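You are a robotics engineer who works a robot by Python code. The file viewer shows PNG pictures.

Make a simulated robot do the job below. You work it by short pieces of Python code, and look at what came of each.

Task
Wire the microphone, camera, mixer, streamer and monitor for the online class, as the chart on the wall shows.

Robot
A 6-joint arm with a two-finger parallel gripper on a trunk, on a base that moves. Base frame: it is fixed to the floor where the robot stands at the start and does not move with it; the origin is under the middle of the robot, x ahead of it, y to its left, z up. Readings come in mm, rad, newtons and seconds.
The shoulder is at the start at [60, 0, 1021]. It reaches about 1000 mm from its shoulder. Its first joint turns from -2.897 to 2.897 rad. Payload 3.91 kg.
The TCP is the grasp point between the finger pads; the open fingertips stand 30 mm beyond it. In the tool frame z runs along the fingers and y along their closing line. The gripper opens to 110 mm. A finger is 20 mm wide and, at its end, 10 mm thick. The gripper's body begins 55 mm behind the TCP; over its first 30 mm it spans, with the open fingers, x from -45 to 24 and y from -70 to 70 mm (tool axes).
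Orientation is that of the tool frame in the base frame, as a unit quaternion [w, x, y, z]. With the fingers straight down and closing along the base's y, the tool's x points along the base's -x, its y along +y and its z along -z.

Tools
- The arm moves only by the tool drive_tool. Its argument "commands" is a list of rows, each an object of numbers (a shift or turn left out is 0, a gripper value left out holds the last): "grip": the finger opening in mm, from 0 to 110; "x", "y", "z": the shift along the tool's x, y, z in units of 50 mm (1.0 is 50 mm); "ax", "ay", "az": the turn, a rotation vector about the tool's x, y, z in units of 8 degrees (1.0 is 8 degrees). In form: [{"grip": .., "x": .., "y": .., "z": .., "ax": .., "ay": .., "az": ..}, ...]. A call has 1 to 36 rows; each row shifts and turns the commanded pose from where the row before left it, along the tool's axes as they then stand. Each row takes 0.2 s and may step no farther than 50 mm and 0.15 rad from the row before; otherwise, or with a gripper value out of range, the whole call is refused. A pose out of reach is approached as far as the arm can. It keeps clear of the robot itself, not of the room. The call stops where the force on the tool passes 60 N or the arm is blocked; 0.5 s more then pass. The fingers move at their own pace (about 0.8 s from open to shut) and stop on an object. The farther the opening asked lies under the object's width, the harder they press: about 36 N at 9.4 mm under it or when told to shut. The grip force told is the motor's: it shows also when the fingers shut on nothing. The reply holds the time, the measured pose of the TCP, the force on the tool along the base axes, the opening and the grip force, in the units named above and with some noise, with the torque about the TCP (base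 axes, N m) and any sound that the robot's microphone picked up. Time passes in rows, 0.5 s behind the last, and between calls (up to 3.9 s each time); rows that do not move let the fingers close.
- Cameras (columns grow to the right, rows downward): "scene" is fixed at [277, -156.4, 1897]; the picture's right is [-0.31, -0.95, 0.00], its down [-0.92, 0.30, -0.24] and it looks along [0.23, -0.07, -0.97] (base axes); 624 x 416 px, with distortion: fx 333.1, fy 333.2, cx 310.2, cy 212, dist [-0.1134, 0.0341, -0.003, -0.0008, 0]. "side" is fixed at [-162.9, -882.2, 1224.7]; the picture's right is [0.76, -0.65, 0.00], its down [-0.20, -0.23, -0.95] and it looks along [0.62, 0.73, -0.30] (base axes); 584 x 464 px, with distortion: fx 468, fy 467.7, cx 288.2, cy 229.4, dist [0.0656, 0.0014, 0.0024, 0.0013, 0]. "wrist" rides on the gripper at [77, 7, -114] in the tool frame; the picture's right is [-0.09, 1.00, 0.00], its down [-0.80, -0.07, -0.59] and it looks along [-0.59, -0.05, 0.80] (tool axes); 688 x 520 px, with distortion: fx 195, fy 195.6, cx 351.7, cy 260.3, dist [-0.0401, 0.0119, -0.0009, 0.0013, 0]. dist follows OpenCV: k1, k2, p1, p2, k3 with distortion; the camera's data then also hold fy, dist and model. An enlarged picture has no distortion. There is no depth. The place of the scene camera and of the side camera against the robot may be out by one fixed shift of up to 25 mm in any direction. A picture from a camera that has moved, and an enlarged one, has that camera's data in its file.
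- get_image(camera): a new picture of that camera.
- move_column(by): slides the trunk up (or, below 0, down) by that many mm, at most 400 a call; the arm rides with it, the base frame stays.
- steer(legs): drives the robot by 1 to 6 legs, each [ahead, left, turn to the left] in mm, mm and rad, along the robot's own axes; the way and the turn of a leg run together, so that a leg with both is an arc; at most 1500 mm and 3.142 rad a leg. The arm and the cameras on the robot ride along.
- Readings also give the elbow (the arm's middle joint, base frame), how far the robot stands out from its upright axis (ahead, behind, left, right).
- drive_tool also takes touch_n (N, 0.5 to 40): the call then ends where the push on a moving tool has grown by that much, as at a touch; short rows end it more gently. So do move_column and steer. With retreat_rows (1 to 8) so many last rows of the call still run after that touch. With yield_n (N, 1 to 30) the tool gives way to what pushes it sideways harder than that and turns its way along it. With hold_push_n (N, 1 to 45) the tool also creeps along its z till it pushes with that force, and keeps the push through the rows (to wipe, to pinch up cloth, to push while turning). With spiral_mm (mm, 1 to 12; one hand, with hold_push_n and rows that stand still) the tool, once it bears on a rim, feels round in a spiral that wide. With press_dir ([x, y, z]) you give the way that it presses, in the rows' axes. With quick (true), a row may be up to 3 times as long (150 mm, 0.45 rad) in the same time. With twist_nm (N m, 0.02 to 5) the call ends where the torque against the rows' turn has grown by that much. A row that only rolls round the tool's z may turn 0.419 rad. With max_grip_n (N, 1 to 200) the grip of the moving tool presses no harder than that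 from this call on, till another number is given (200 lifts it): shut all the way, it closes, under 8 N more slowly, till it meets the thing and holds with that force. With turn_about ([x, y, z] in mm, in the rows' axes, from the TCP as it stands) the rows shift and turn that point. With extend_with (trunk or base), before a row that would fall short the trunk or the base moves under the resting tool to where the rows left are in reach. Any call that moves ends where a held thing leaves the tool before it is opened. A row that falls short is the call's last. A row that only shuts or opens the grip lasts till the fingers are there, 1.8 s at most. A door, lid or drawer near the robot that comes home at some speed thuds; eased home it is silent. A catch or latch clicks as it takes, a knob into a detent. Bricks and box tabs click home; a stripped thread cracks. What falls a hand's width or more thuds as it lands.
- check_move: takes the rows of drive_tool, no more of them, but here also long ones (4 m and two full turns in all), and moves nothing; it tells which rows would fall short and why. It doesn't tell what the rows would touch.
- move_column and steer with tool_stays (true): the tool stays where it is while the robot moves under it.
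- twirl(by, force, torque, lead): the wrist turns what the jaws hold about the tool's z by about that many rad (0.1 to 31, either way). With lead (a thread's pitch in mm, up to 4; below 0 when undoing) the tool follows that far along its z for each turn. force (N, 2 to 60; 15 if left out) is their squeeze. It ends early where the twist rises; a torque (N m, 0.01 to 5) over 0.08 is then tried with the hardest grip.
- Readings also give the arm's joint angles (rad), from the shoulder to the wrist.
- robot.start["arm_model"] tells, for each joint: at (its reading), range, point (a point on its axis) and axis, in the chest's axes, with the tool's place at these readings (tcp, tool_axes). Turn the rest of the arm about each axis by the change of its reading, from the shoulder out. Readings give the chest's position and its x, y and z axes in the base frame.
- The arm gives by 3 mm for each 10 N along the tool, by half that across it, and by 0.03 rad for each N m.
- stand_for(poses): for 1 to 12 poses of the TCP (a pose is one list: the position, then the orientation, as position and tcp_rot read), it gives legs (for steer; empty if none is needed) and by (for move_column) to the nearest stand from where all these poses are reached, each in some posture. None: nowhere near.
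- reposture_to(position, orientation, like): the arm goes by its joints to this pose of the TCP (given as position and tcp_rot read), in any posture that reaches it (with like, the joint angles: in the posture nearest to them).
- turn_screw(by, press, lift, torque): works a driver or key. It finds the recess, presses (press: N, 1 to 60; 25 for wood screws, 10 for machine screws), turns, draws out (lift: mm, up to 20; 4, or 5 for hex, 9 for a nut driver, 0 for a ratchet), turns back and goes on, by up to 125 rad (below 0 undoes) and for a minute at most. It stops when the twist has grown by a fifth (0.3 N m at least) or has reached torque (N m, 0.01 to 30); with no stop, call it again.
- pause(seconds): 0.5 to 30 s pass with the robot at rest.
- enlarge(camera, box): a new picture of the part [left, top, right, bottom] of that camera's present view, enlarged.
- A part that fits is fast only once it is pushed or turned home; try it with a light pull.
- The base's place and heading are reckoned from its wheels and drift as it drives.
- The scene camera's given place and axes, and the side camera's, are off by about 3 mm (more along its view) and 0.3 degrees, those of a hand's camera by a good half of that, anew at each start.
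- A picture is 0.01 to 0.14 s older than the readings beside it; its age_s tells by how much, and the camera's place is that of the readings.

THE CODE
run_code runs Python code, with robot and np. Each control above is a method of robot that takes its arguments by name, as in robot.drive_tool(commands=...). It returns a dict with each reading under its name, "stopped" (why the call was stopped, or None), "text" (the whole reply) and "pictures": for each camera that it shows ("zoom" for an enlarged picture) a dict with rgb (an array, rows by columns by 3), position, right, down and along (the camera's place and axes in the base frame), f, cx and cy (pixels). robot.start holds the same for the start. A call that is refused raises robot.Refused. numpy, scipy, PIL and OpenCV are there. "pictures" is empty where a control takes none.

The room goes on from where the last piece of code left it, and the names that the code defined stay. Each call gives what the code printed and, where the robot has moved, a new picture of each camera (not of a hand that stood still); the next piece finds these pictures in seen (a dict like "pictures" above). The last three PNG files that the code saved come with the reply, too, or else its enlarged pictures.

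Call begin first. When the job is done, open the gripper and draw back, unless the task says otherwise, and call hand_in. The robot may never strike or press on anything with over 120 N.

Request:
begin()

```text
The code runs in /workdir/runs/start0.
t: 0.0
position: [154.4, -439.8, 1062.5]
tcp_rot: [0.0, 0.0, 1.0, 0.0]
contact_force: [0.0, -0.5, 0.7]
moment: [-0.03, 0.01, 0.02]
opening: 109.8
grip_force: 0.0
joint angles: [1.213, 0.4, 0.0, 1.518, 0.0, 1.223, -1.213]
elbow: [102.8, -114.3, 1438.6]
trunk travel left (down, up): [-436.0, 104.0]
robot x, y, heading: [0.4, 1.1, 0.005]
stands out: [280.0, 280.0, 280.0, 509.0]
chest position: [1.6, -1.0, 1021.4]
chest axes: [[1.0, 0.0, 0.0001], [0.0, 1.0, 0.0013], [-0.0001, -0.0013, 1.0]]
at 0 s; pictures: scene, wrist, side
```

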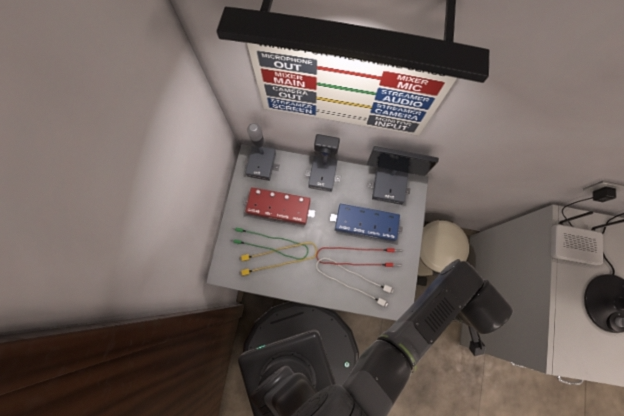

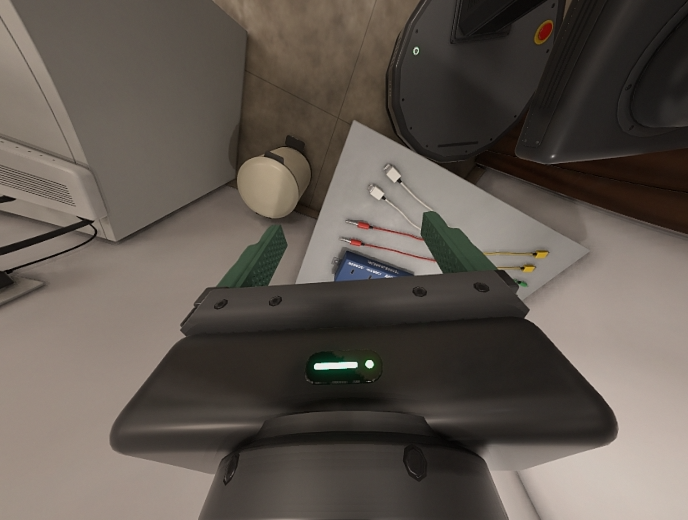

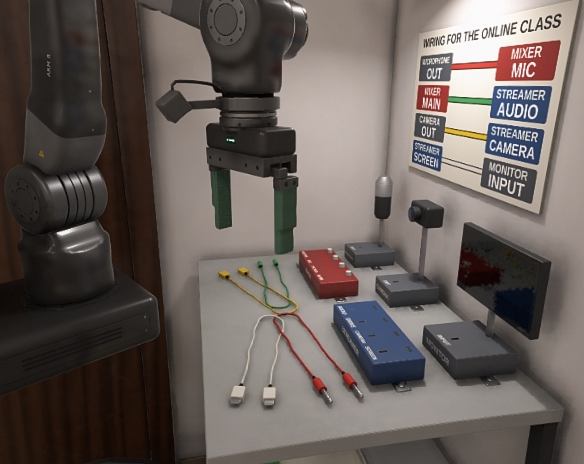

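```python
print(robot.start.keys())
print(robot.start['arm_model'])
from PIL import Image
def save(p,name):
    Image.fromarray(np.asarray(p['rgb']).astype(np.uint8)).save(name)
r=robot.enlarge(camera='side',box=[400,0,584,220]); save(r['pictures']['zoom'],'a.png')
print({k:v for k,v in r['pictures']['zoom'].items() if k!='rgb'}, r['pictures']['zoom']['rgb'].shape)
r=robot.enlarge(camera='scene',box=[230,120,340,230]); save(r['pictures']['zoom'],'b.png')
r=robot.enlarge(camera='scene',box=[320,130,440,250]); save(r['pictures']['zoom'],'c.png')
```

```text
dict_keys(['stopped', 'text', 't', 'position', 'tcp_rot', 'contact_force', 'moment', 'opening', 'grip_force', 'joint angles', 'elbow', 'trunk travel left (down, up)', 'robot x, y, heading', 'stands out', 'chest position', 'chest axes', 'pictures', 'arm_model'])
{'at': [1.21353, 0.39985, 0.0, 1.51809, -0.00017, 1.2233, -1.21353], 'range': [[-2.86234, 2.86234], [-1.46608, 2.05949], [0.0, 0.0], [0.03491, 2.6529], [-2.86234, 2.86234], [-2.00713, 2.00713], [-3.00197, 3.00197]], 'point': [[60.1, 1.1, -179.9], [60.1, 1.3, 0.1], [77.7, -45.6, 119.0], [102.6, -111.8, 415.8], [134.5, -197.5, 329.7], [154.0, -436.0, 246.7], [154.0, -436.1, 176.7]], 'axis': [[-0.0001, -0.0013, -1.0], [0.9369, 0.3497, -0.0006], [0.0, 0.0, 0.0], [0.9369, 0.3497, -0.0006], [0.3288, -0.8814, -0.3391], [0.9368, 0.3498, -0.0007], [-0.0002, -0.0017, -1.0]], 'slides': [False, False, False, False, False, False, False], 'tcp': [154.0, -436.4, 41.7], 'tool_axes': [[-1.0, 0.0, 0.0002], [0.0, 1.0, -0.0017], [-0.0002, -0.0017, -1.0]]}
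{'position': array([-162.9, -882.2, 1224.7]), 'right': array([ 0.7621, -0.6474,  0.    ]), 'down': array([-0.195 , -0.2295, -0.9536]), 'along': array([ 0.6174,  0.7267, -0.3012]), 'f': 998.7, 'cx': -40.2, 'cy': 482.0, 'age_s': 0.11} (462, 584, 3)
at 0 s; pictures: a.png, b.png, c.png
```

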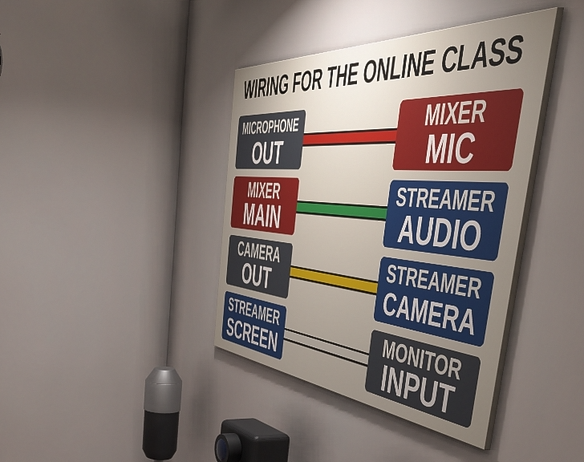

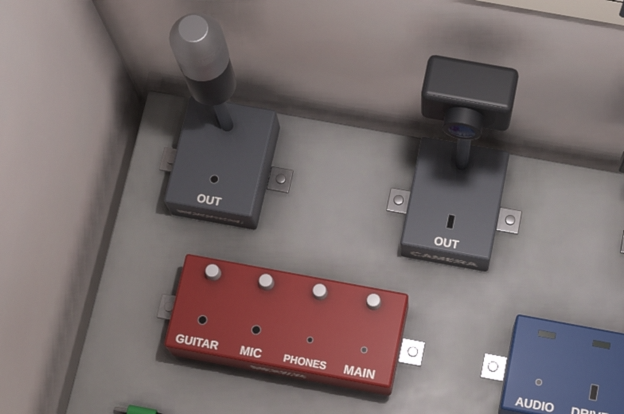

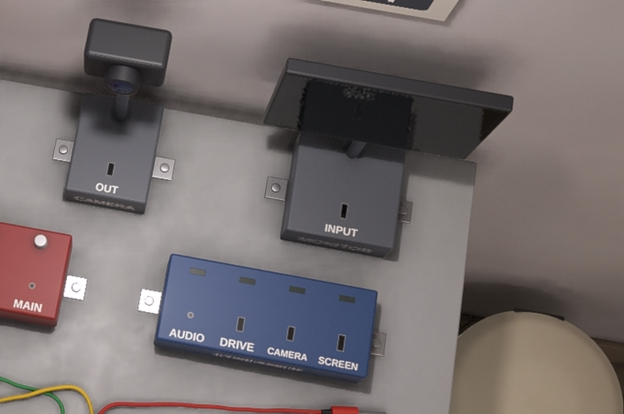

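```python
r=robot.enlarge(camera='scene',box=[220,215,330,290]); save(r['pictures']['zoom'],'a.png')
r=robot.enlarge(camera='scene',box=[305,235,415,315]); save(r['pictures']['zoom'],'b.png')
r=robot.enlarge(camera='side',box=[200,240,400,420]); save(r['pictures']['zoom'],'c.png')
```

```text
at 0 s; pictures: a.png, b.png, c.png
```

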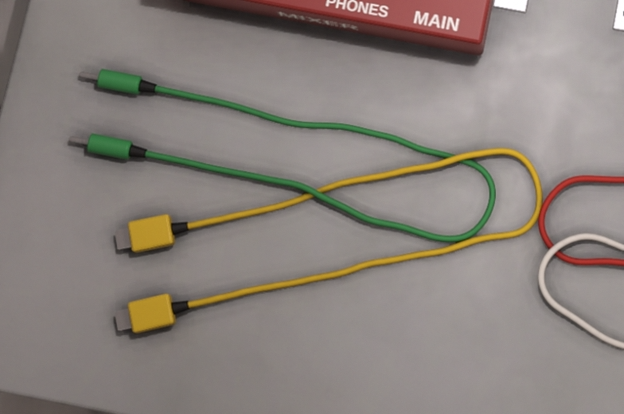

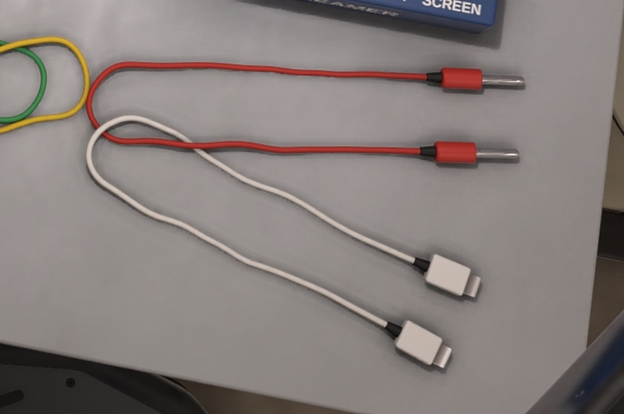

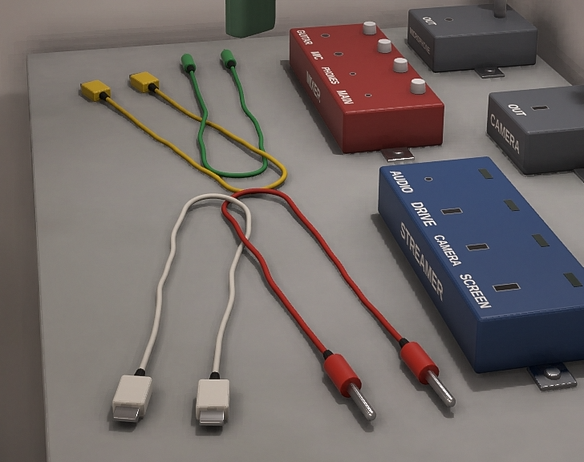

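```python
import cv2
from scipy.spatial.transform import Rotation as Rot
from scipy.optimize import least_squares
np.set_printoptions(precision=3,suppress=True,linewidth=160)
for k,p in robot.start['pictures'].items(): print(k,{a:b for a,b in p.items() if a!='rgb'})
def ray(p,uv):
    u,v=uv
    if p.get('dist') is not None:
        K=np.array([[p['f'],0,p['cx']],[0,p.get('fy',p['f']),p['cy']],[0,0,1.]])
        x,y=cv2.undistortPointsIter(np.array([[[u,v]]],float),K,np.array(p['dist'],float),None,None,(3,100,1e-9))[0,0]
    else:
        x=(u-p['cx'])/p['f']; y=(v-p['cy'])/p['f']
    d=np.array(p['along'])+x*np.array(p['right'])+y*np.array(p['down'])
    return np.array(p['position'],float),d/np.linalg.norm(d)
def proj(p,P):
    P=np.atleast_2d(P)-np.array(p['position'])
    c=np.stack([P@np.array(p['right']),P@np.array(p['down']),P@np.array(p['along'])],1)
    K=np.array([[p['f'],0,p['cx']],[0,p.get('fy',p['f']),p['cy']],[0,0,1.]])
    d=np.array(p['dist'],float) if p.get('dist') is not None else np.zeros(5)
    return cv2.projectPoints(c,np.zeros(3),np.zeros(3),K,d)[0][:,0].squeeze()
def onz(p,uv,z):
    o,d=ray(p,uv); return o+d*(z-o[2])/d[2]
def tri(*obs):
    A=np.zeros((3,3));b=np.zeros(3);rs=[ray(p,uv) for p,uv in obs]
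    for o,d in rs:
        M=np.eye(3)-np.outer(d,d);A+=M;b+=M@o
    X=np.linalg.solve(A,b)
    return X,np.array([np.linalg.norm(np.cross(X-o,d)) for o,d in rs])
def zoom(cam,box,name=None):
    p=robot.enlarge(camera=cam,box=[int(round(b)) for b in box])['pictures']['zoom']
    if name: save(p,name)
    return p
zA=zoom('scene',[230,120,340,230]); zB=zoom('scene',[320,130,440,250]); zC=zoom('scene',[220,215,330,290]); zD=zoom('scene',[305,235,415,315]); zS=zoom('side',[200,240,400,420])
for n,a,b in [('micout',(zA,(214,179)),(zS,(448,21))),('guitar',(zA,(202,320)),(zS,(326,36))),('mic',(zA,(256,329)),(zS,(339,54))),('phones',(zA,(310,340)),(zS,(352,74))),('main',(zA,(364,350)),(zS,(368,95))),('camout',(zA,(451,221)),(zS,(540,107))),
 ('audio',(zB,(190,315)),(zS,(429,179))),('drive',(zB,(240,325)),(zS,(451,211))),('camera',(zB,(291,334)),(zS,(477,247))),('screen',(zB,(341,343)),(zS,(507,287))),
 ('r1',(zD,(461,78)),(zS,(418,360))),('r2',(zD,(456,152)),(zS,(341,374))),('w1',(zD,(449,274)),(zS,(213,392))),('w2',(zD,(419,342)),(zS,(133,389))),
 ('g1',(zC,(119,82)),(zS,(227,57))),('g2',(zC,(109,146)),(zS,(188,62))),('y1',(zC,(151,232)),(zS,(143,78))),('y2',(zC,(151,312)),(zS,(95,87)))]:
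    print(n,*tri(a,b))
S=robot.start['pictures']
print('corner FL',*tri((S['scene'],(207,283)),(S['side'],(198,261))))
print('corner BR',*tri((S['scene'],(428,177)),(S['side'],(562,408))))
zoom('side',[330,160,570,400],'a.png');
```

```text
scene {'position': array([ 277. , -156.4, 1897. ]), 'right': array([-0.311, -0.951,  0.   ]), 'down': array([-0.923,  0.302, -0.238]), 'along': array([ 0.226, -0.074, -0.971]), 'f': 333.1, 'cx': 310.2, 'cy': 212.0, 'fy': 333.2, 'dist': array([-0.113,  0.034, -0.003, -0.001,  0.   ]), 'model': 'radial', 'age_s': 0.085}
wrist {'position': array([  75.5, -432.1, 1175.3]), 'right': array([0.088, 0.996, 0.   ]), 'down': array([ 0.801, -0.071,  0.595]), 'along': array([ 0.592, -0.052, -0.804]), 'f': 195.0, 'cx': 351.7, 'cy': 260.3, 'fy': 195.6, 'dist': array([-0.04 ,  0.012, -0.001,  0.001,  0.   ]), 'model': 'radial', 'age_s': 0.104}
side {'position': array([-162.9, -882.2, 1224.7]), 'right': array([ 0.762, -0.647,  0.   ]), 'down': array([-0.195, -0.23 , -0.954]), 'along': array([ 0.617,  0.727, -0.301]), 'f': 468.0, 'cx': 288.2, 'cy': 229.4, 'fy': 467.7, 'dist': array([0.066, 0.001, 0.002, 0.001, 0.   ]), 'model': 'radial', 'age_s': 0.11}
micout [ 739.302 -116.273  804.46 ] [1.887 1.887]
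guitar [611.729 -69.017 805.252] [0.691 0.691]
mic [ 587.795 -113.081  805.608] [1.201 1.201]
phones [ 562.535 -156.612  805.63 ] [1.376 1.376]
main [ 538.528 -200.497  806.074] [1.106 1.106]
camout [ 630.282 -314.087  806.98 ] [1.569 1.569]
audio [ 461.724 -340.514  805.651] [0.869 0.869]
drive [ 436.721 -384.011  805.977] [0.945 0.945]
camera [ 412.342 -428.45   806.317] [1.201 1.201]
screen [ 388.793 -472.238  806.233] [0.955 0.955]
r1 [ 324.544 -458.366  774.727] [1.496 1.496]
r2 [ 279.491 -437.359  774.15 ] [1.454 1.454]
w1 [ 207.455 -403.822  776.912] [0.968 0.968]
w2 [ 173.683 -370.125  776.083] [0.553 0.553]
g1 [552.081  11.237 774.318] [1.377 1.377]
g2 [515.113  27.859 773.339] [1.092 1.092]
y1 [454.021  17.156 775.911] [1.892 1.892]
y2 [407.384  30.039 775.097] [1.491 1.491]
corner FL [412.29  165.894 766.241] [1.024 1.024]
corner BR [ 529.275 -689.087  764.476] [2.885 2.885]
at 0 s; pictures: a.png
```

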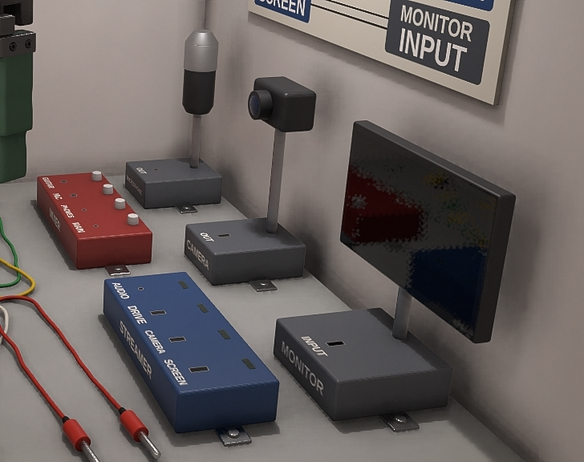

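```python
TH=np.radians(-28.95)
U=np.array([np.cos(TH),np.sin(TH),0]);V=np.array([-np.sin(TH),np.cos(TH),0]);W=np.array([0,0,1.])
TB=np.stack([U,V,W],1)
def T(u,v=None,z=None):
    a=np.array(u,float) if v is None else np.array([u,v,z],float)
    return a@TB.T
def toT(P): return np.array(P,float)@TB
def q2R(q): return Rot.from_quat([q[1],q[2],q[3],q[0]]).as_matrix()
def R2q(R):
    q=Rot.from_matrix(R).as_quat(); return [float(q[3]),float(q[0]),float(q[1]),float(q[2])]
def hd(deg): return np.cos(np.radians(deg))*U+np.sin(np.radians(deg))*V
def Rtool(head,tilt):
    # camera side (tool +x) towards table heading 'head'; tilt>0: fingers point towards head (camera on upper side)
    h=hd(head);a=np.radians(tilt)
    z=h*np.sin(a)-W*np.cos(a); x=h*np.cos(a)+W*np.sin(a)
    return np.stack([x,np.cross(z,x),z],1)
AM=robot.start['arm_model']
last=robot.start
def fk(q,chest=None):
    chest=np.array(last['chest position']) if chest is None else chest
    CA=np.array(last['chest axes']).T
    Rm=np.eye(3);t=np.zeros(3);pts=[]
    for i in range(7):
        p=np.array(AM['point'][i]);pts.append(Rm@p+t)
        ax=np.array(AM['axis'][i])
        if np.linalg.norm(ax)<.5: continue
        Ri=Rot.from_rotvec(ax/np.linalg.norm(ax)*(q[i]-AM['at'][i])).as_matrix()
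        t=t+Rm@(p-Ri@p);Rm=Rm@Ri
    P=Rm@np.array(AM['tcp'])+t; Rt=Rm@np.array(AM['tool_axes']).T
    return CA@P+chest,CA@Rt,np.array(pts)@CA.T+chest
def ik(P,R,q0=None,chest=None):
    q0=np.array(last['joint angles'] if q0 is None else q0,float);idx=[0,1,3,4,5,6]
    def f(x):
        q=np.zeros(7);q[idx]=x;p,r,_=fk(q,chest)
        return np.r_[p-P,200*Rot.from_matrix(r@R.T).as_rotvec()]
    s=least_squares(f,q0[idx],method='lm');q=np.zeros(7);q[idx]=s.x
    return q,np.linalg.norm(s.fun)
def pose(): return np.array(last['position'],float),q2R(last['tcp_rot'])
def rows_to(P0,R0,P1,R1,step=40,rstep=0.12,grip=None,piv=None):
    piv=np.zeros(3) if piv is None else np.array(piv,float)
    rv=Rot.from_matrix(R0.T@R1).as_rotvec()
    A=P0+R0@piv;B=P1+R1@piv
    n=max(1,int(np.ceil(max((np.linalg.norm(B-A)+np.linalg.norm(rv)*np.linalg.norm(piv))/step,np.linalg.norm(rv)/rstep))))
    rows=[];Pp,Rp=P0,R0
    for i in range(1,n+1):
        Ri=R0@Rot.from_rotvec(rv*i/n).as_matrix();Pi=A+(B-A)*i/n-Ri@piv
        d=Rp.T@(Pi-Pp)/50;w=np.degrees(Rot.from_matrix(Rp.T@Ri).as_rotvec())/8
        r=dict(x=float(d[0]),y=float(d[1]),z=float(d[2]),ax=float(w[0]),ay=float(w[1]),az=float(w[2]))
        if grip is not None:r['grip']=float(grip)
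        rows.append(r);Pp,Rp=Pi,Ri
    return rows
def st(r=None):
    r=last if r is None else r
    R=q2R(r['tcp_rot'])
    print('t',r['t'],'T',toT(r['position']),'z',toT(R[:,2]),'x',toT(R[:,0]),'F',toT(r['contact_force']),'open',r['opening'],'gf',r['grip_force'],'q',np.array(r['joint angles']),'STOP' if r['stopped'] else '',r['stopped'] or '')
def drive(rows,**kw):
    global last
    last=robot.drive_tool(commands=rows,**kw)
    for l in last['text'].split('\n'):
        if not any(l.startswith(k) for k in ['t:','position','tcp_rot','contact_force','moment','opening','grip_force','joint angles','elbow','trunk','robot x','stands','chest']): print('  |',l)
    return last
def goto(P,R=None,step=40,rstep=0.12,grip=None,piv=None,quiet=False,**kw):
    P0,R0=pose();R=R0 if R is None else R
    rows=rows_to(P0,R0,np.array(P,float),R,step,rstep,grip,piv)
    while rows:
        drive(rows[:36],**kw);rows=rows[36:]
        if last['stopped']:break
    if not quiet: st()
    return last
def chk(P,R):
    P0,R0=pose();print(robot.check_move(commands=rows_to(P0,R0,np.array(P,float),R))['text'])
print(fk(last['joint angles'])[:2])
print(toT(pose()[0]),toT(pose()[1][:,0]))
for P,R in [(T(450,-230,950),Rtool(180,0)),(T(450,-230,950),Rtool(-90,36)),(T(450,230,950),Rtool(90,36)),(T(570,0,950),Rtool(0,36))]:
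    q,e=ik(P,R);print(q,e);print(toT(fk(q)[2][[3,5]]));chk(P,R)
```

```text
(array([ 155.893, -437.484, 1062.5  ]), array([[-1.   ,  0.   ,  0.   ],
       [ 0.   ,  1.   , -0.001],
       [-0.   , -0.001, -1.   ]]))
[ 347.99  -310.107 1062.5  ] [-0.875 -0.484  0.   ]
[ 0.948  0.606  0.     1.578  0.     0.957 -0.443] 8.024676932255773e-14
[[ 238.153  -57.313 1403.336]
 [ 449.976 -229.953 1155.001]]
every row is in reach
[ 0.762  0.603  0.     1.91  -1.013  0.734 -1.013] 1.3405749973279336e-13
[[ 249.936  -21.303 1404.018]
 [ 449.951 -109.534 1115.871]]
every row is in reach
[0.197 0.543 0.    1.696 0.818 0.875 1.345] 3.9001846373479755e-13
[[ 224.896   84.58  1415.455]
 [ 450.079  109.508 1115.852]]
every row is in reach
[ 0.452  0.563  0.     1.927 -0.6    0.038 -2.499] 2.621819841327685
[[ 240.946   40.182 1411.773]
 [ 451.227   -2.444 1117.436]]
would fall short: row 22 (row 22: the arm can't take that pose from this posture; short by 14.0 mm and 0.087 rad; the last pose is in reach with the trunk moved by -50.0 mm; with extend_with the robot looks for a place from which the rows are in reach)
at 0 s; pictures: scene, wrist, side
```

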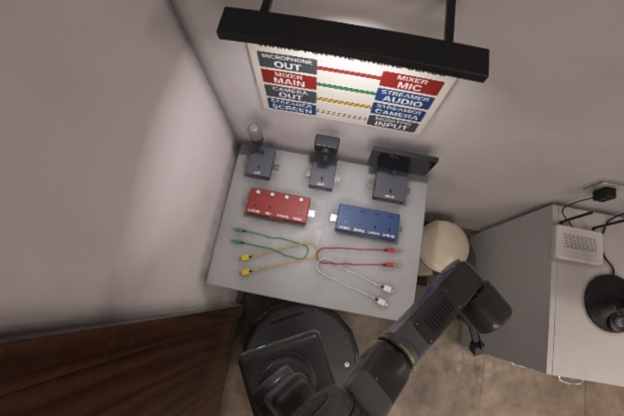

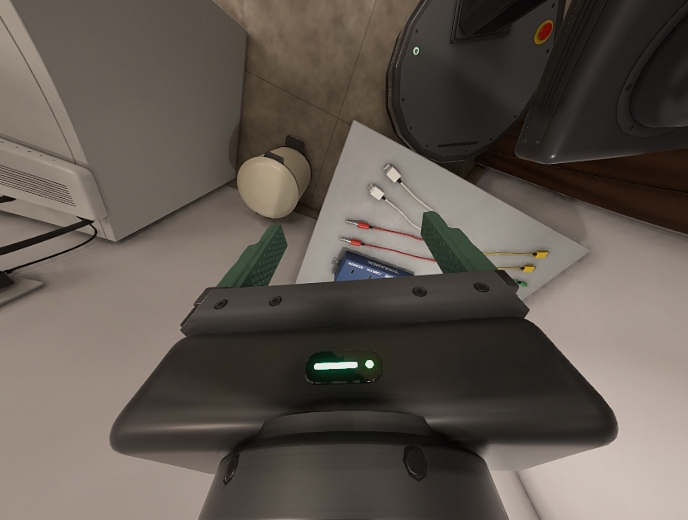

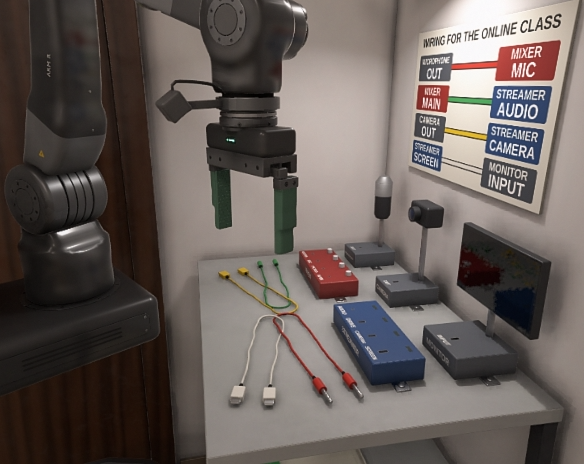

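```python
goto(T(420,-250,900),Rtool(-90,36))
def wpic(): return robot.get_image(camera='wrist')['pictures']['wrist']
def zat(P,half=40,name=None,cam='wrist',p=None):
    p=(wpic() if cam=='wrist' else S[cam]) if p is None else p
    u,v=proj(p,P);H,Wd=p['rgb'].shape[:2];hh=half*H/Wd
    return zoom(cam,[max(0,u-half),max(0,v-hh),min(Wd,u+half),min(H,v+hh)],name)
w1=wpic()
z1=zat(T(480,-250,772),57,'a.png',p=w1);z2=zat(T(355,-250,772),57,'b.png',p=w1);z3=zat(T(630,-190,805),80,'c.png',p=w1)
```

```text
| joints allow a turn about the tool's z of: [3.665, -2.094]
t 3.3 T [ 418.716 -247.899  900.9  ] z [ 0.005 -0.588 -0.809] x [-0.001 -0.809  0.588] F [-0.302 -0.281  0.3  ] open 109.8 gf 0.0 q [ 0.866  0.681  0.     2.021 -1.302  0.606 -0.761]
at 3 s; pictures: scene, wrist, side, a.png, b.png, c.png
```

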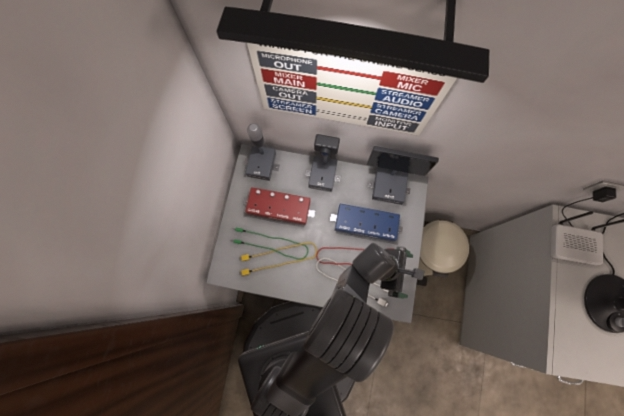

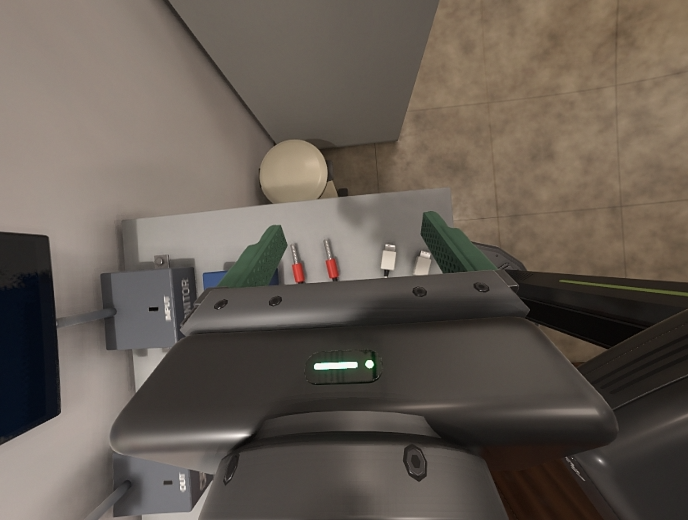

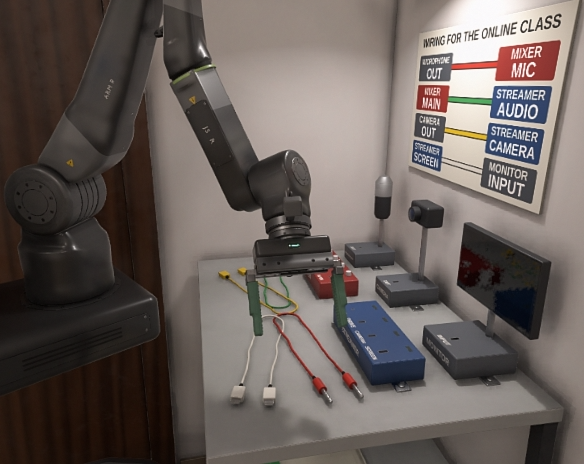

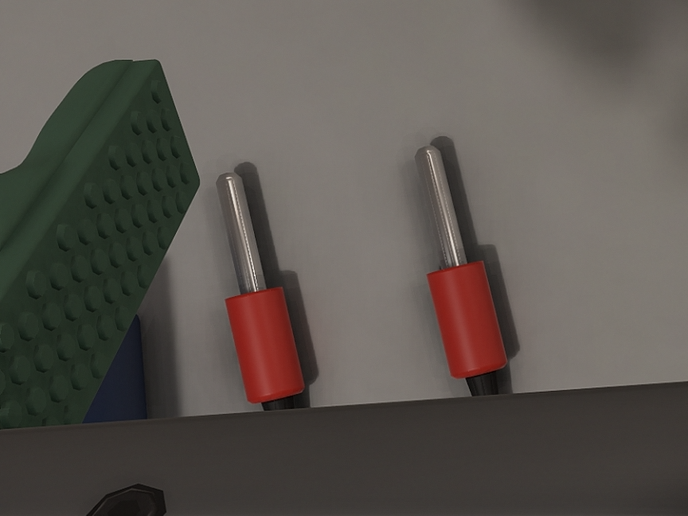

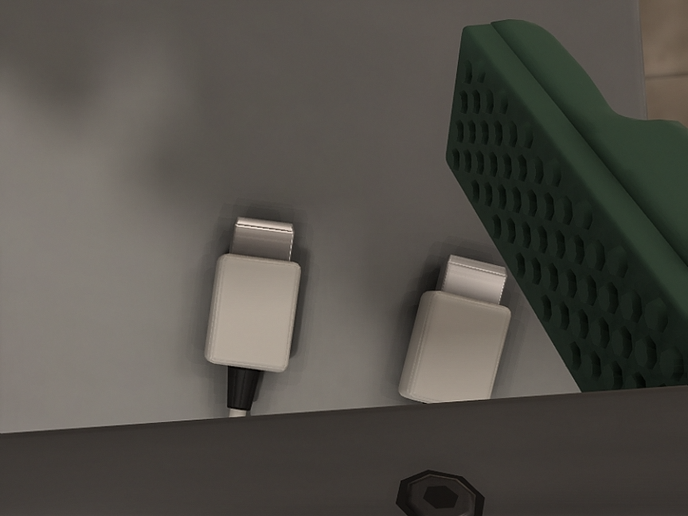

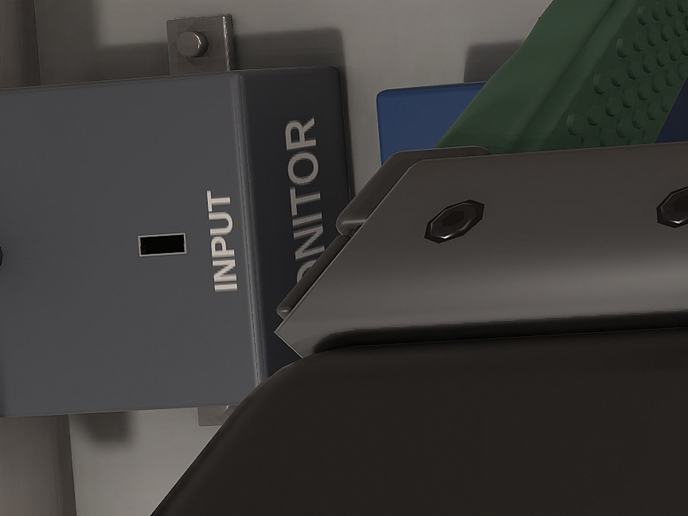

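```python
print(toT(onz(z1,(265,345),774)),toT(onz(z1,(467,319),774)),toT(onz(z2,(253,312),776)),toT(onz(z3,(162,244),806)))
goto(T(570,-110,900),Rtool(-90,36)); last=robot.pause(seconds=0.5); st()
w2=wpic()
z4=zat(T(569,-200,806),57,'a.png',p=w2);z5=zat(T(703,-190,806),57,'b.png',p=w2);z6=zat(T(569,-100,806),57,'c.png',p=w2)
```

```text
[ 500.526 -230.606  774.   ] [ 452.999 -233.461  774.   ] [ 376.558 -239.456  776.   ] [ 689.16  -196.841  806.   ]
  | joints allow a turn about the tool's z of: [3.84, -2.094]
t 5.1 T [ 569.828 -110.368  899.1  ] z [-0.005 -0.589 -0.808] x [ 0.002 -0.808  0.589] F [-0.088 -0.048  0.2  ] open 109.8 gf 0.0 q [ 0.457  0.841  0.     1.611 -0.829  0.922 -0.927]  
t 5.6 T [ 569.964 -110.408  899.   ] z [-0.005 -0.589 -0.808] x [ 0.002 -0.808  0.589] F [-0.592  0.244 -0.1  ] open 109.8 gf 0.1 q [ 0.457  0.841  0.     1.611 -0.831  0.922 -0.927]
at 6 s; pictures: scene, wrist, side, a.png, b.png, c.png
```

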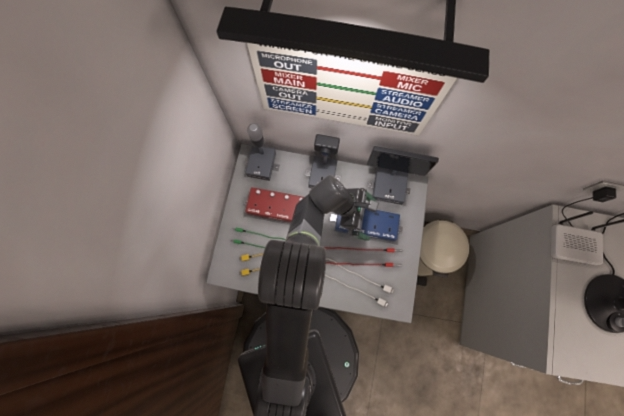

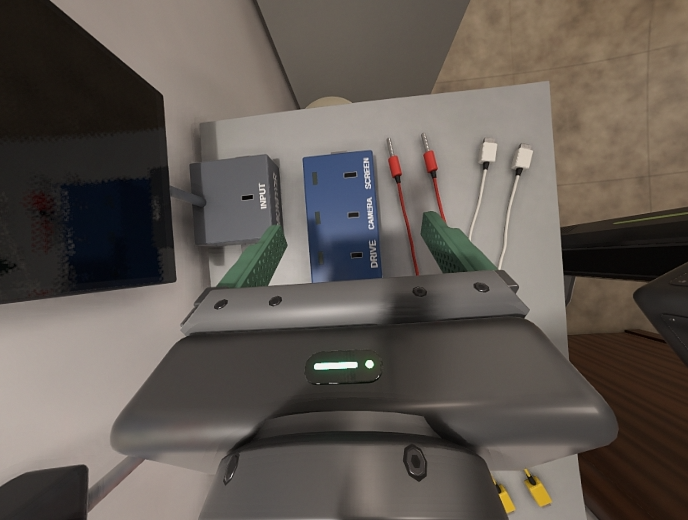

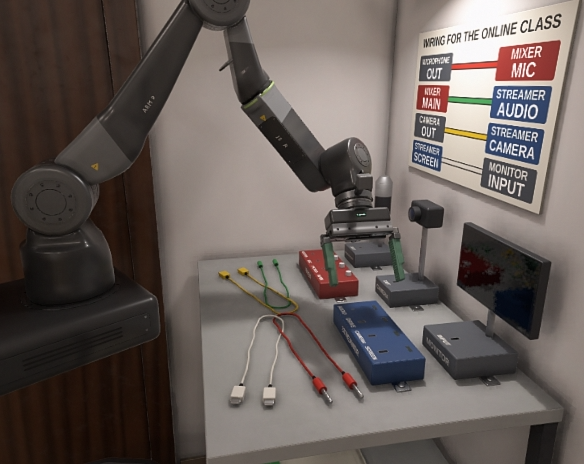

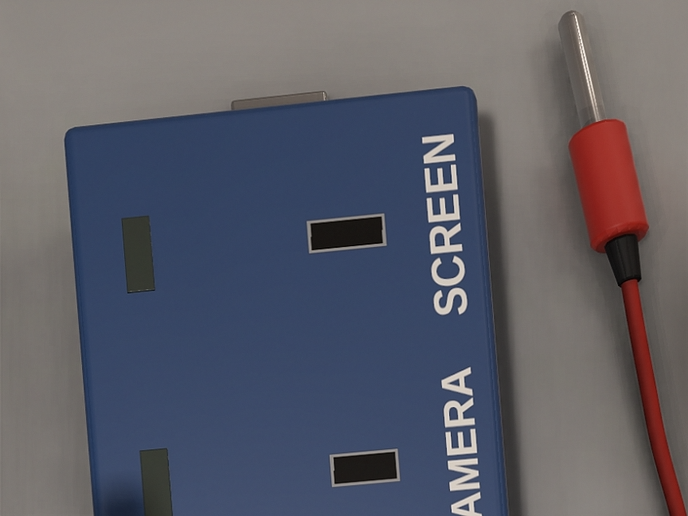

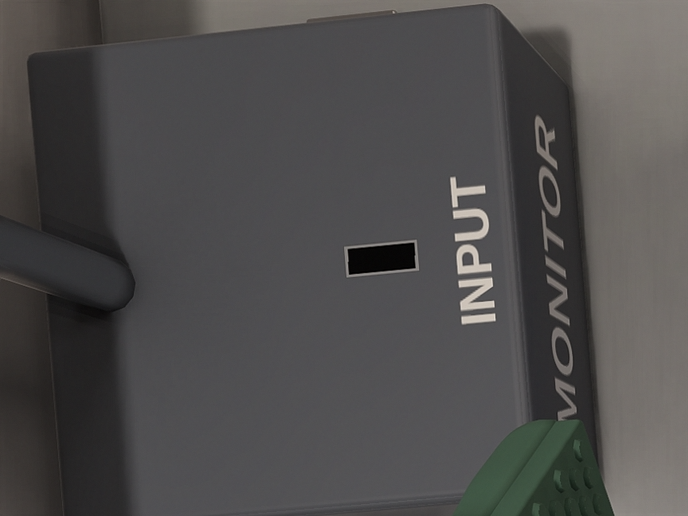

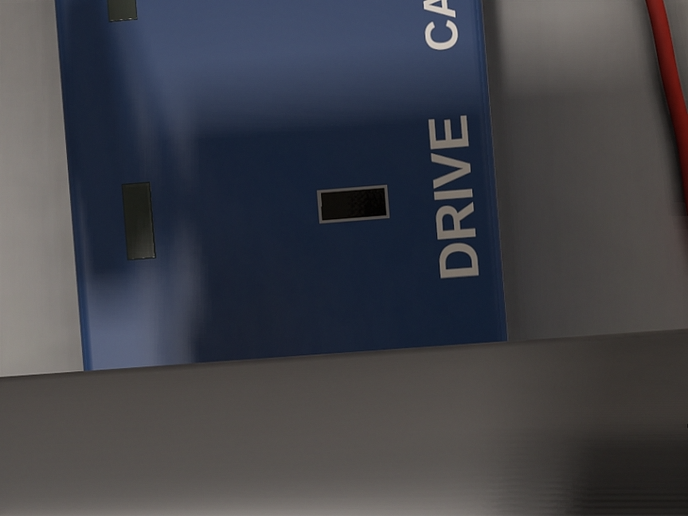

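```python
def crop(p,c,h,s=4,gam=1.0):
    a=np.asarray(p['rgb']).astype(np.float32)
    M=np.array([[s,0,-(c[0]-h)*s],[0,s,-(c[1]-h*0.75)*s]],float)
    b=cv2.warpAffine(a,M,(int(2*h*s),int(1.5*h*s)),flags=cv2.INTER_CUBIC)
    return (255*np.clip(b/255,0,1)**gam).astype(np.uint8)
def mont(ims,name,cols=2):
    while len(ims)%cols: ims=ims+[np.zeros_like(ims[0])]
    Image.fromarray(np.vstack([np.hstack(ims[i:i+cols]) for i in range(0,len(ims),cols)])).save(name)
mont([crop(z4,(346,233),55,5,.5),crop(z4,(365,467),55,5,.5),crop(z5,(381,258),55,5,.5),crop(z6,(353,204),55,5,.5)],'a.png')
X,e=tri((z3,(162,244)),(z5,(381,258)));print('input',toT(X),e)
X,e=tri((z1,(229,174)),(z4,(568,12)));print('tip',toT(X),e)
for n,p,c in [('screen',z4,(346.5,233)),('camera',z4,(365,467.5)),('drive',z6,(353,204))]: print(n,toT(onz(p,c,toT(tri((z3,(162,244)),(z5,(381,258)))[0])[2])))
```

```text
input [ 702.977 -194.675  794.733] [0.226 0.226]
tip [ 511.562 -272.665  760.528] [0.706 0.706]
screen [ 567.971 -210.612  794.733]
camera [ 567.577 -160.536  794.733]
drive [ 567.328 -110.445  794.733]
at 6 s; pictures: a.png
```

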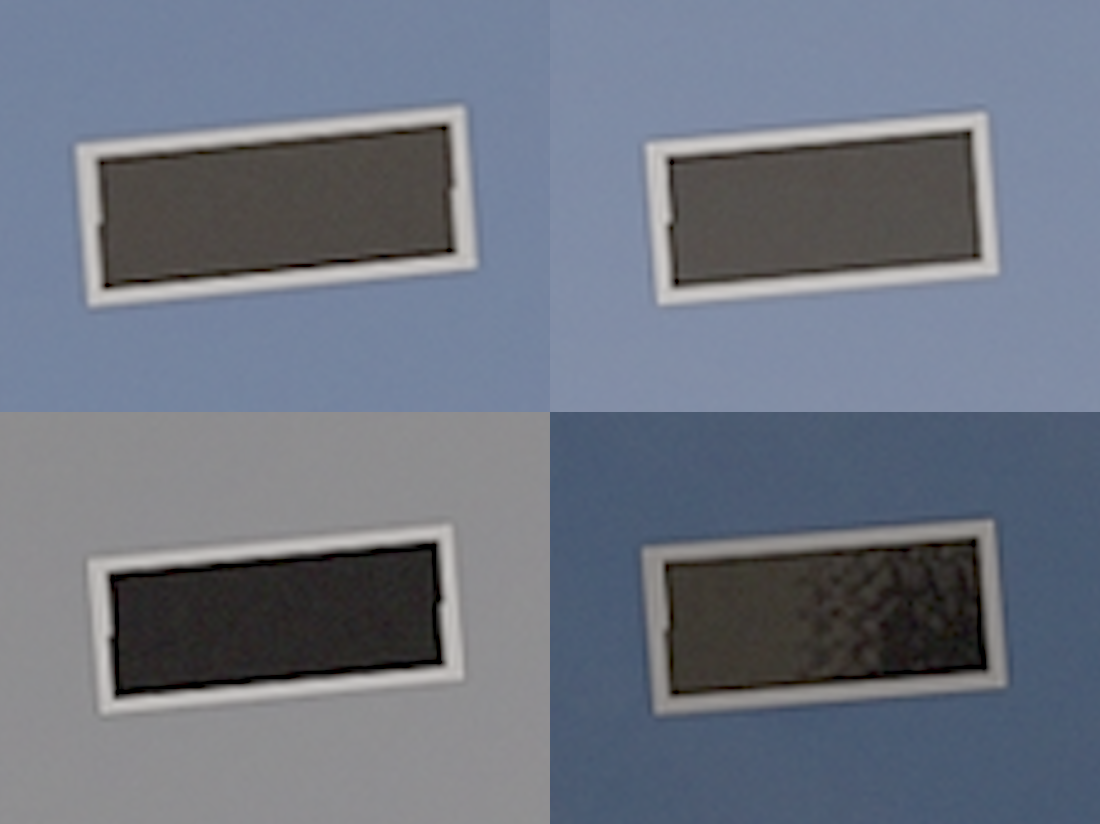

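```python
for n,a,b in [('scr bot right',(163,96),(49,234)),('scr bot left',(175,281),(61,414)),('table FR',(549,82),(451,188)),('table BR',(201,122),(122,220))]:
    X,e=tri((w2,a),(w1,b));print(n,toT(X),e)
goto(T(570,60,900),Rtool(-90,36)); last=robot.pause(seconds=0.5)
w3=wpic()
z7=zat(T(568,-60,795),57,'a.png',p=w3);z8=zat(T(703,44,795),57,'b.png',p=w3);z9=zat(T(703,-195,795),57,None,p=w3);z10=zat(T(568,-185,795),57,'c.png',p=w3)
```

```text
scr bot right [ 763.446 -295.791  842.338] [0.357 0.357]
scr bot left [758.663 -95.188 846.005] [1.236 1.236]
table FR [ 276.029 -337.142  749.688] [0.615 0.615]
table BR [ 793.355 -332.519  755.597] [0.045 0.045]
  | joints allow a turn about the tool's z of: [3.665, -2.094]
t 7.2 T [569.671  58.908 900.4  ] z [-0.002 -0.588 -0.809] x [ 0.003 -0.809  0.588] F [-0.845 -0.125  1.5  ] open 109.8 gf 0.1 q [ 0.126  0.871  0.     1.518 -0.654  1.115 -0.785]
at 8 s; pictures: scene, wrist, side, a.png, b.png, c.png
```

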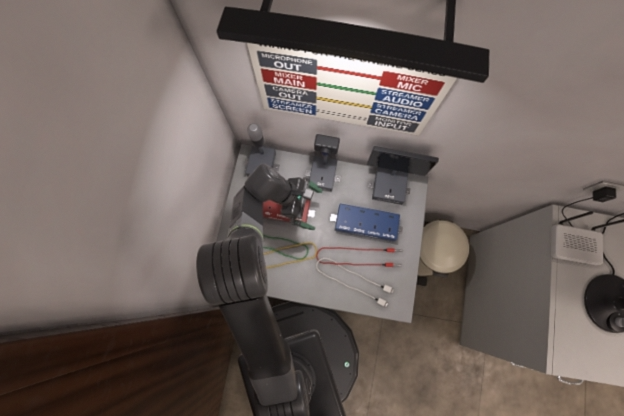

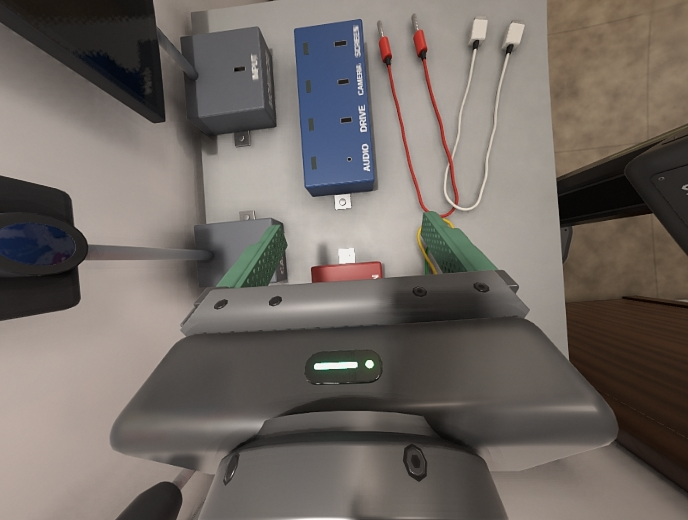

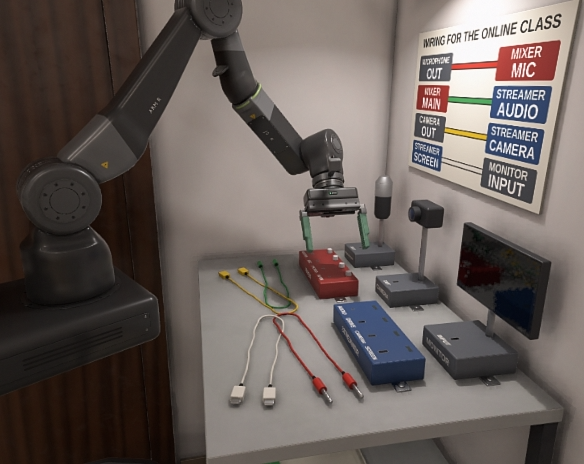

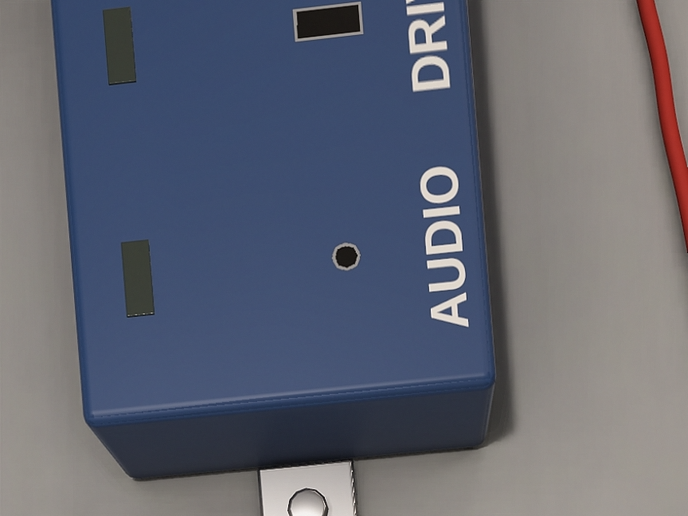

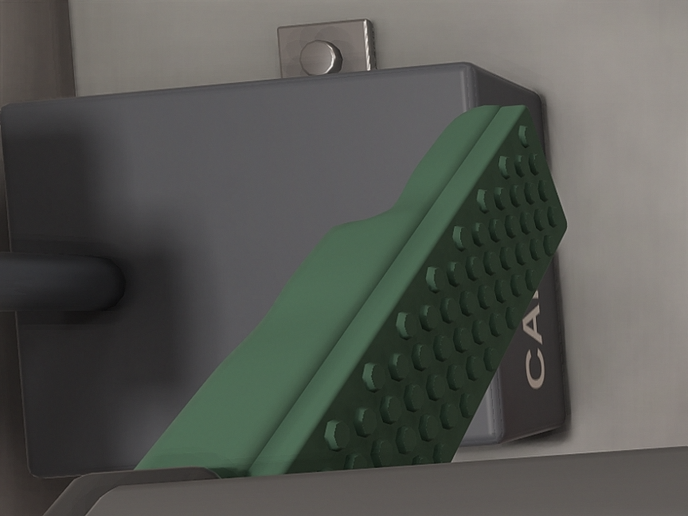

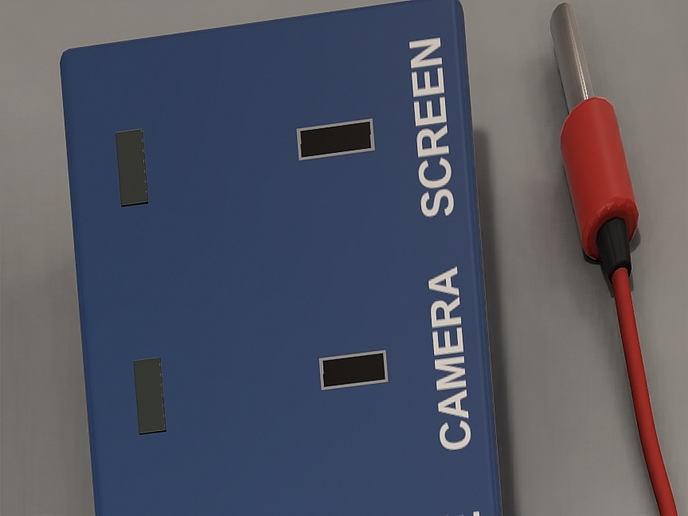

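```python
for n,a,b in [('screen',(z4,(346.5,233)),(z10,(335.5,139))),('camera',(z4,(365,467.5)),(z10,(353,370))),('drive',(z6,(353,204)),(z7,(327.5,21.5)))]:
    X,e=tri(a,b);print(n,toT(X),e)
goto(T(500,30,930),Rtool(180,0));goto(T(600,20,900),Rtool(90,36)); last=robot.pause(seconds=0.5)
w4=wpic()
z11=zat(T(568,125,795),57,'a.png',p=w4);z12=zat(T(703,44,795),57,'b.png',p=w4);z13=zat(T(630,240,795),70,'c.png',p=w4)
```

```text
screen [ 568.314 -210.373  795.288] [0.357 0.357]
camera [ 568.011 -160.378  795.426] [0.452 0.452]
drive [ 567.733 -110.424  795.683] [0.428 0.428]
  | joints allow a turn about the tool's z of: [2.793, -3.142]
t 10.9 T [499.394  29.975 929.1  ] z [ 0.001  0.002 -1.   ] x [-1.     0.    -0.001] F [0.039 0.136 0.5  ] open 109.8 gf 0.0 q [0.358 0.593 0.    1.679 0.002 0.867 0.145]  
  | joints allow a turn about the tool's z of: [1.745, -4.014]
t 14.1 T [601.061  20.961 899.8  ] z [ 0.     0.587 -0.809] x [0.001 0.809 0.587] F [-0.495  0.069  0.8  ] open 109.8 gf 0.1 q [0.646 0.883 0.    1.241 0.675 1.204 1.122]
at 15 s; pictures: scene, wrist, side, a.png, b.png, c.png
```

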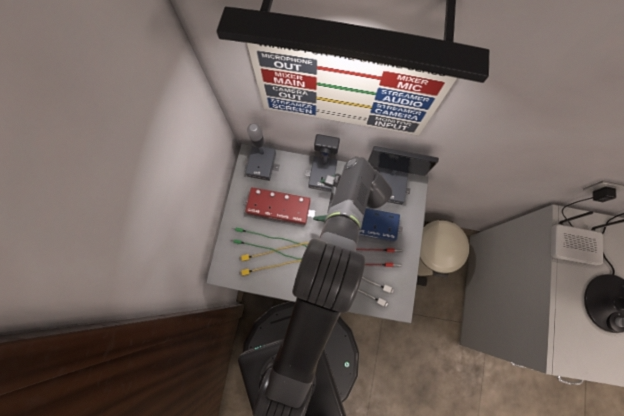

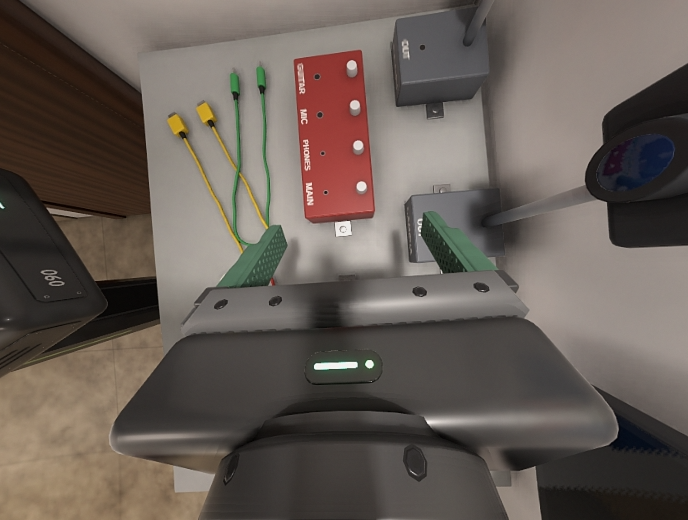

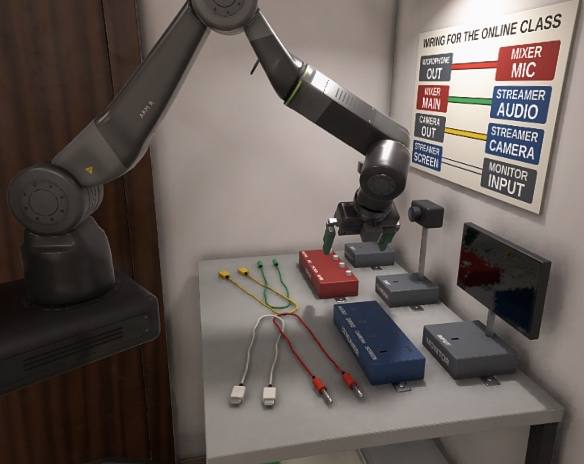

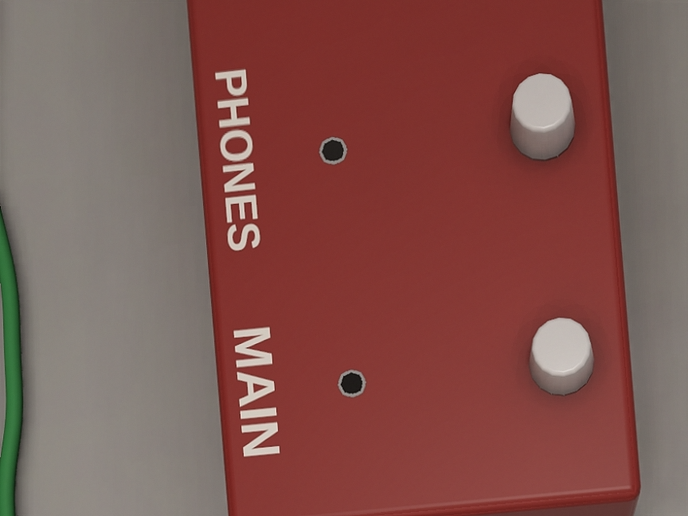

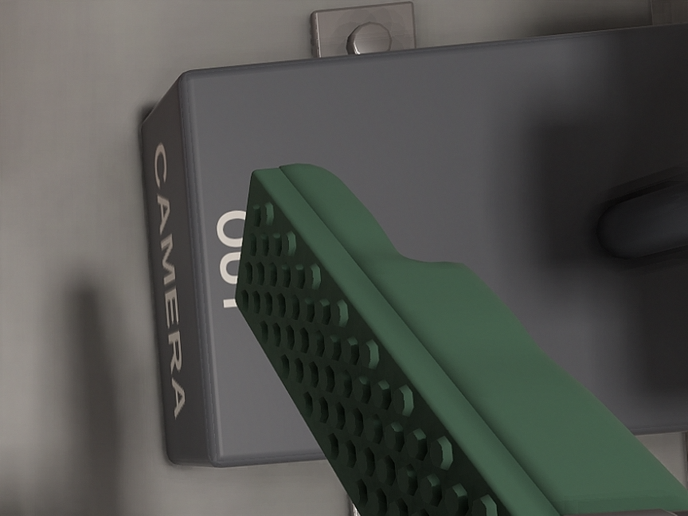

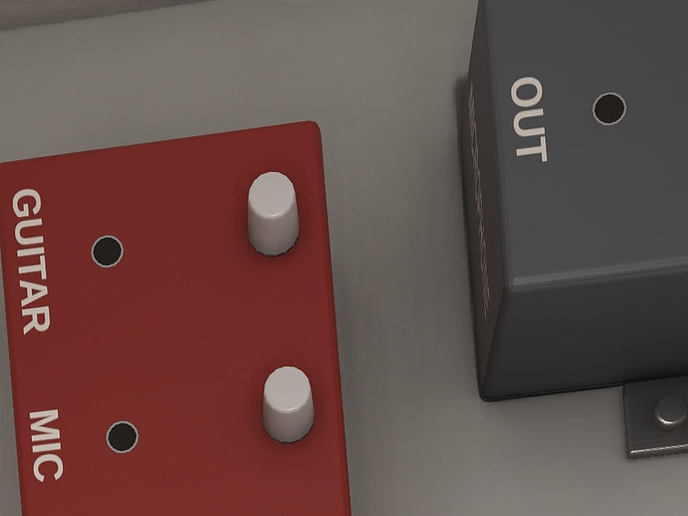

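```python
goto(T(440,170,890),Rtool(90,36)); last=robot.pause(seconds=0.5)
w5=wpic()
z14=zat(T(457,285,760),57,'a.png',p=w5);z15=zat(T(365,245,760),57,'b.png',p=w5);z16=zat(T(568,225,795),57,'c.png',p=w5);z17=zat(T(703,270,795),57,None,p=w5)
```

```text
| joints allow a turn about the tool's z of: [1.92, -4.014]
t 16.2 T [441.171 171.588 888.4  ] z [ 0.002  0.585 -0.811] x [0.005 0.811 0.585] F [ 0.758  0.076 -0.3  ] open 109.8 gf 0.1 q [0.34  0.656 0.    1.761 0.894 0.833 1.082]
at 17 s; pictures: scene, wrist, side, a.png, b.png, c.png
```

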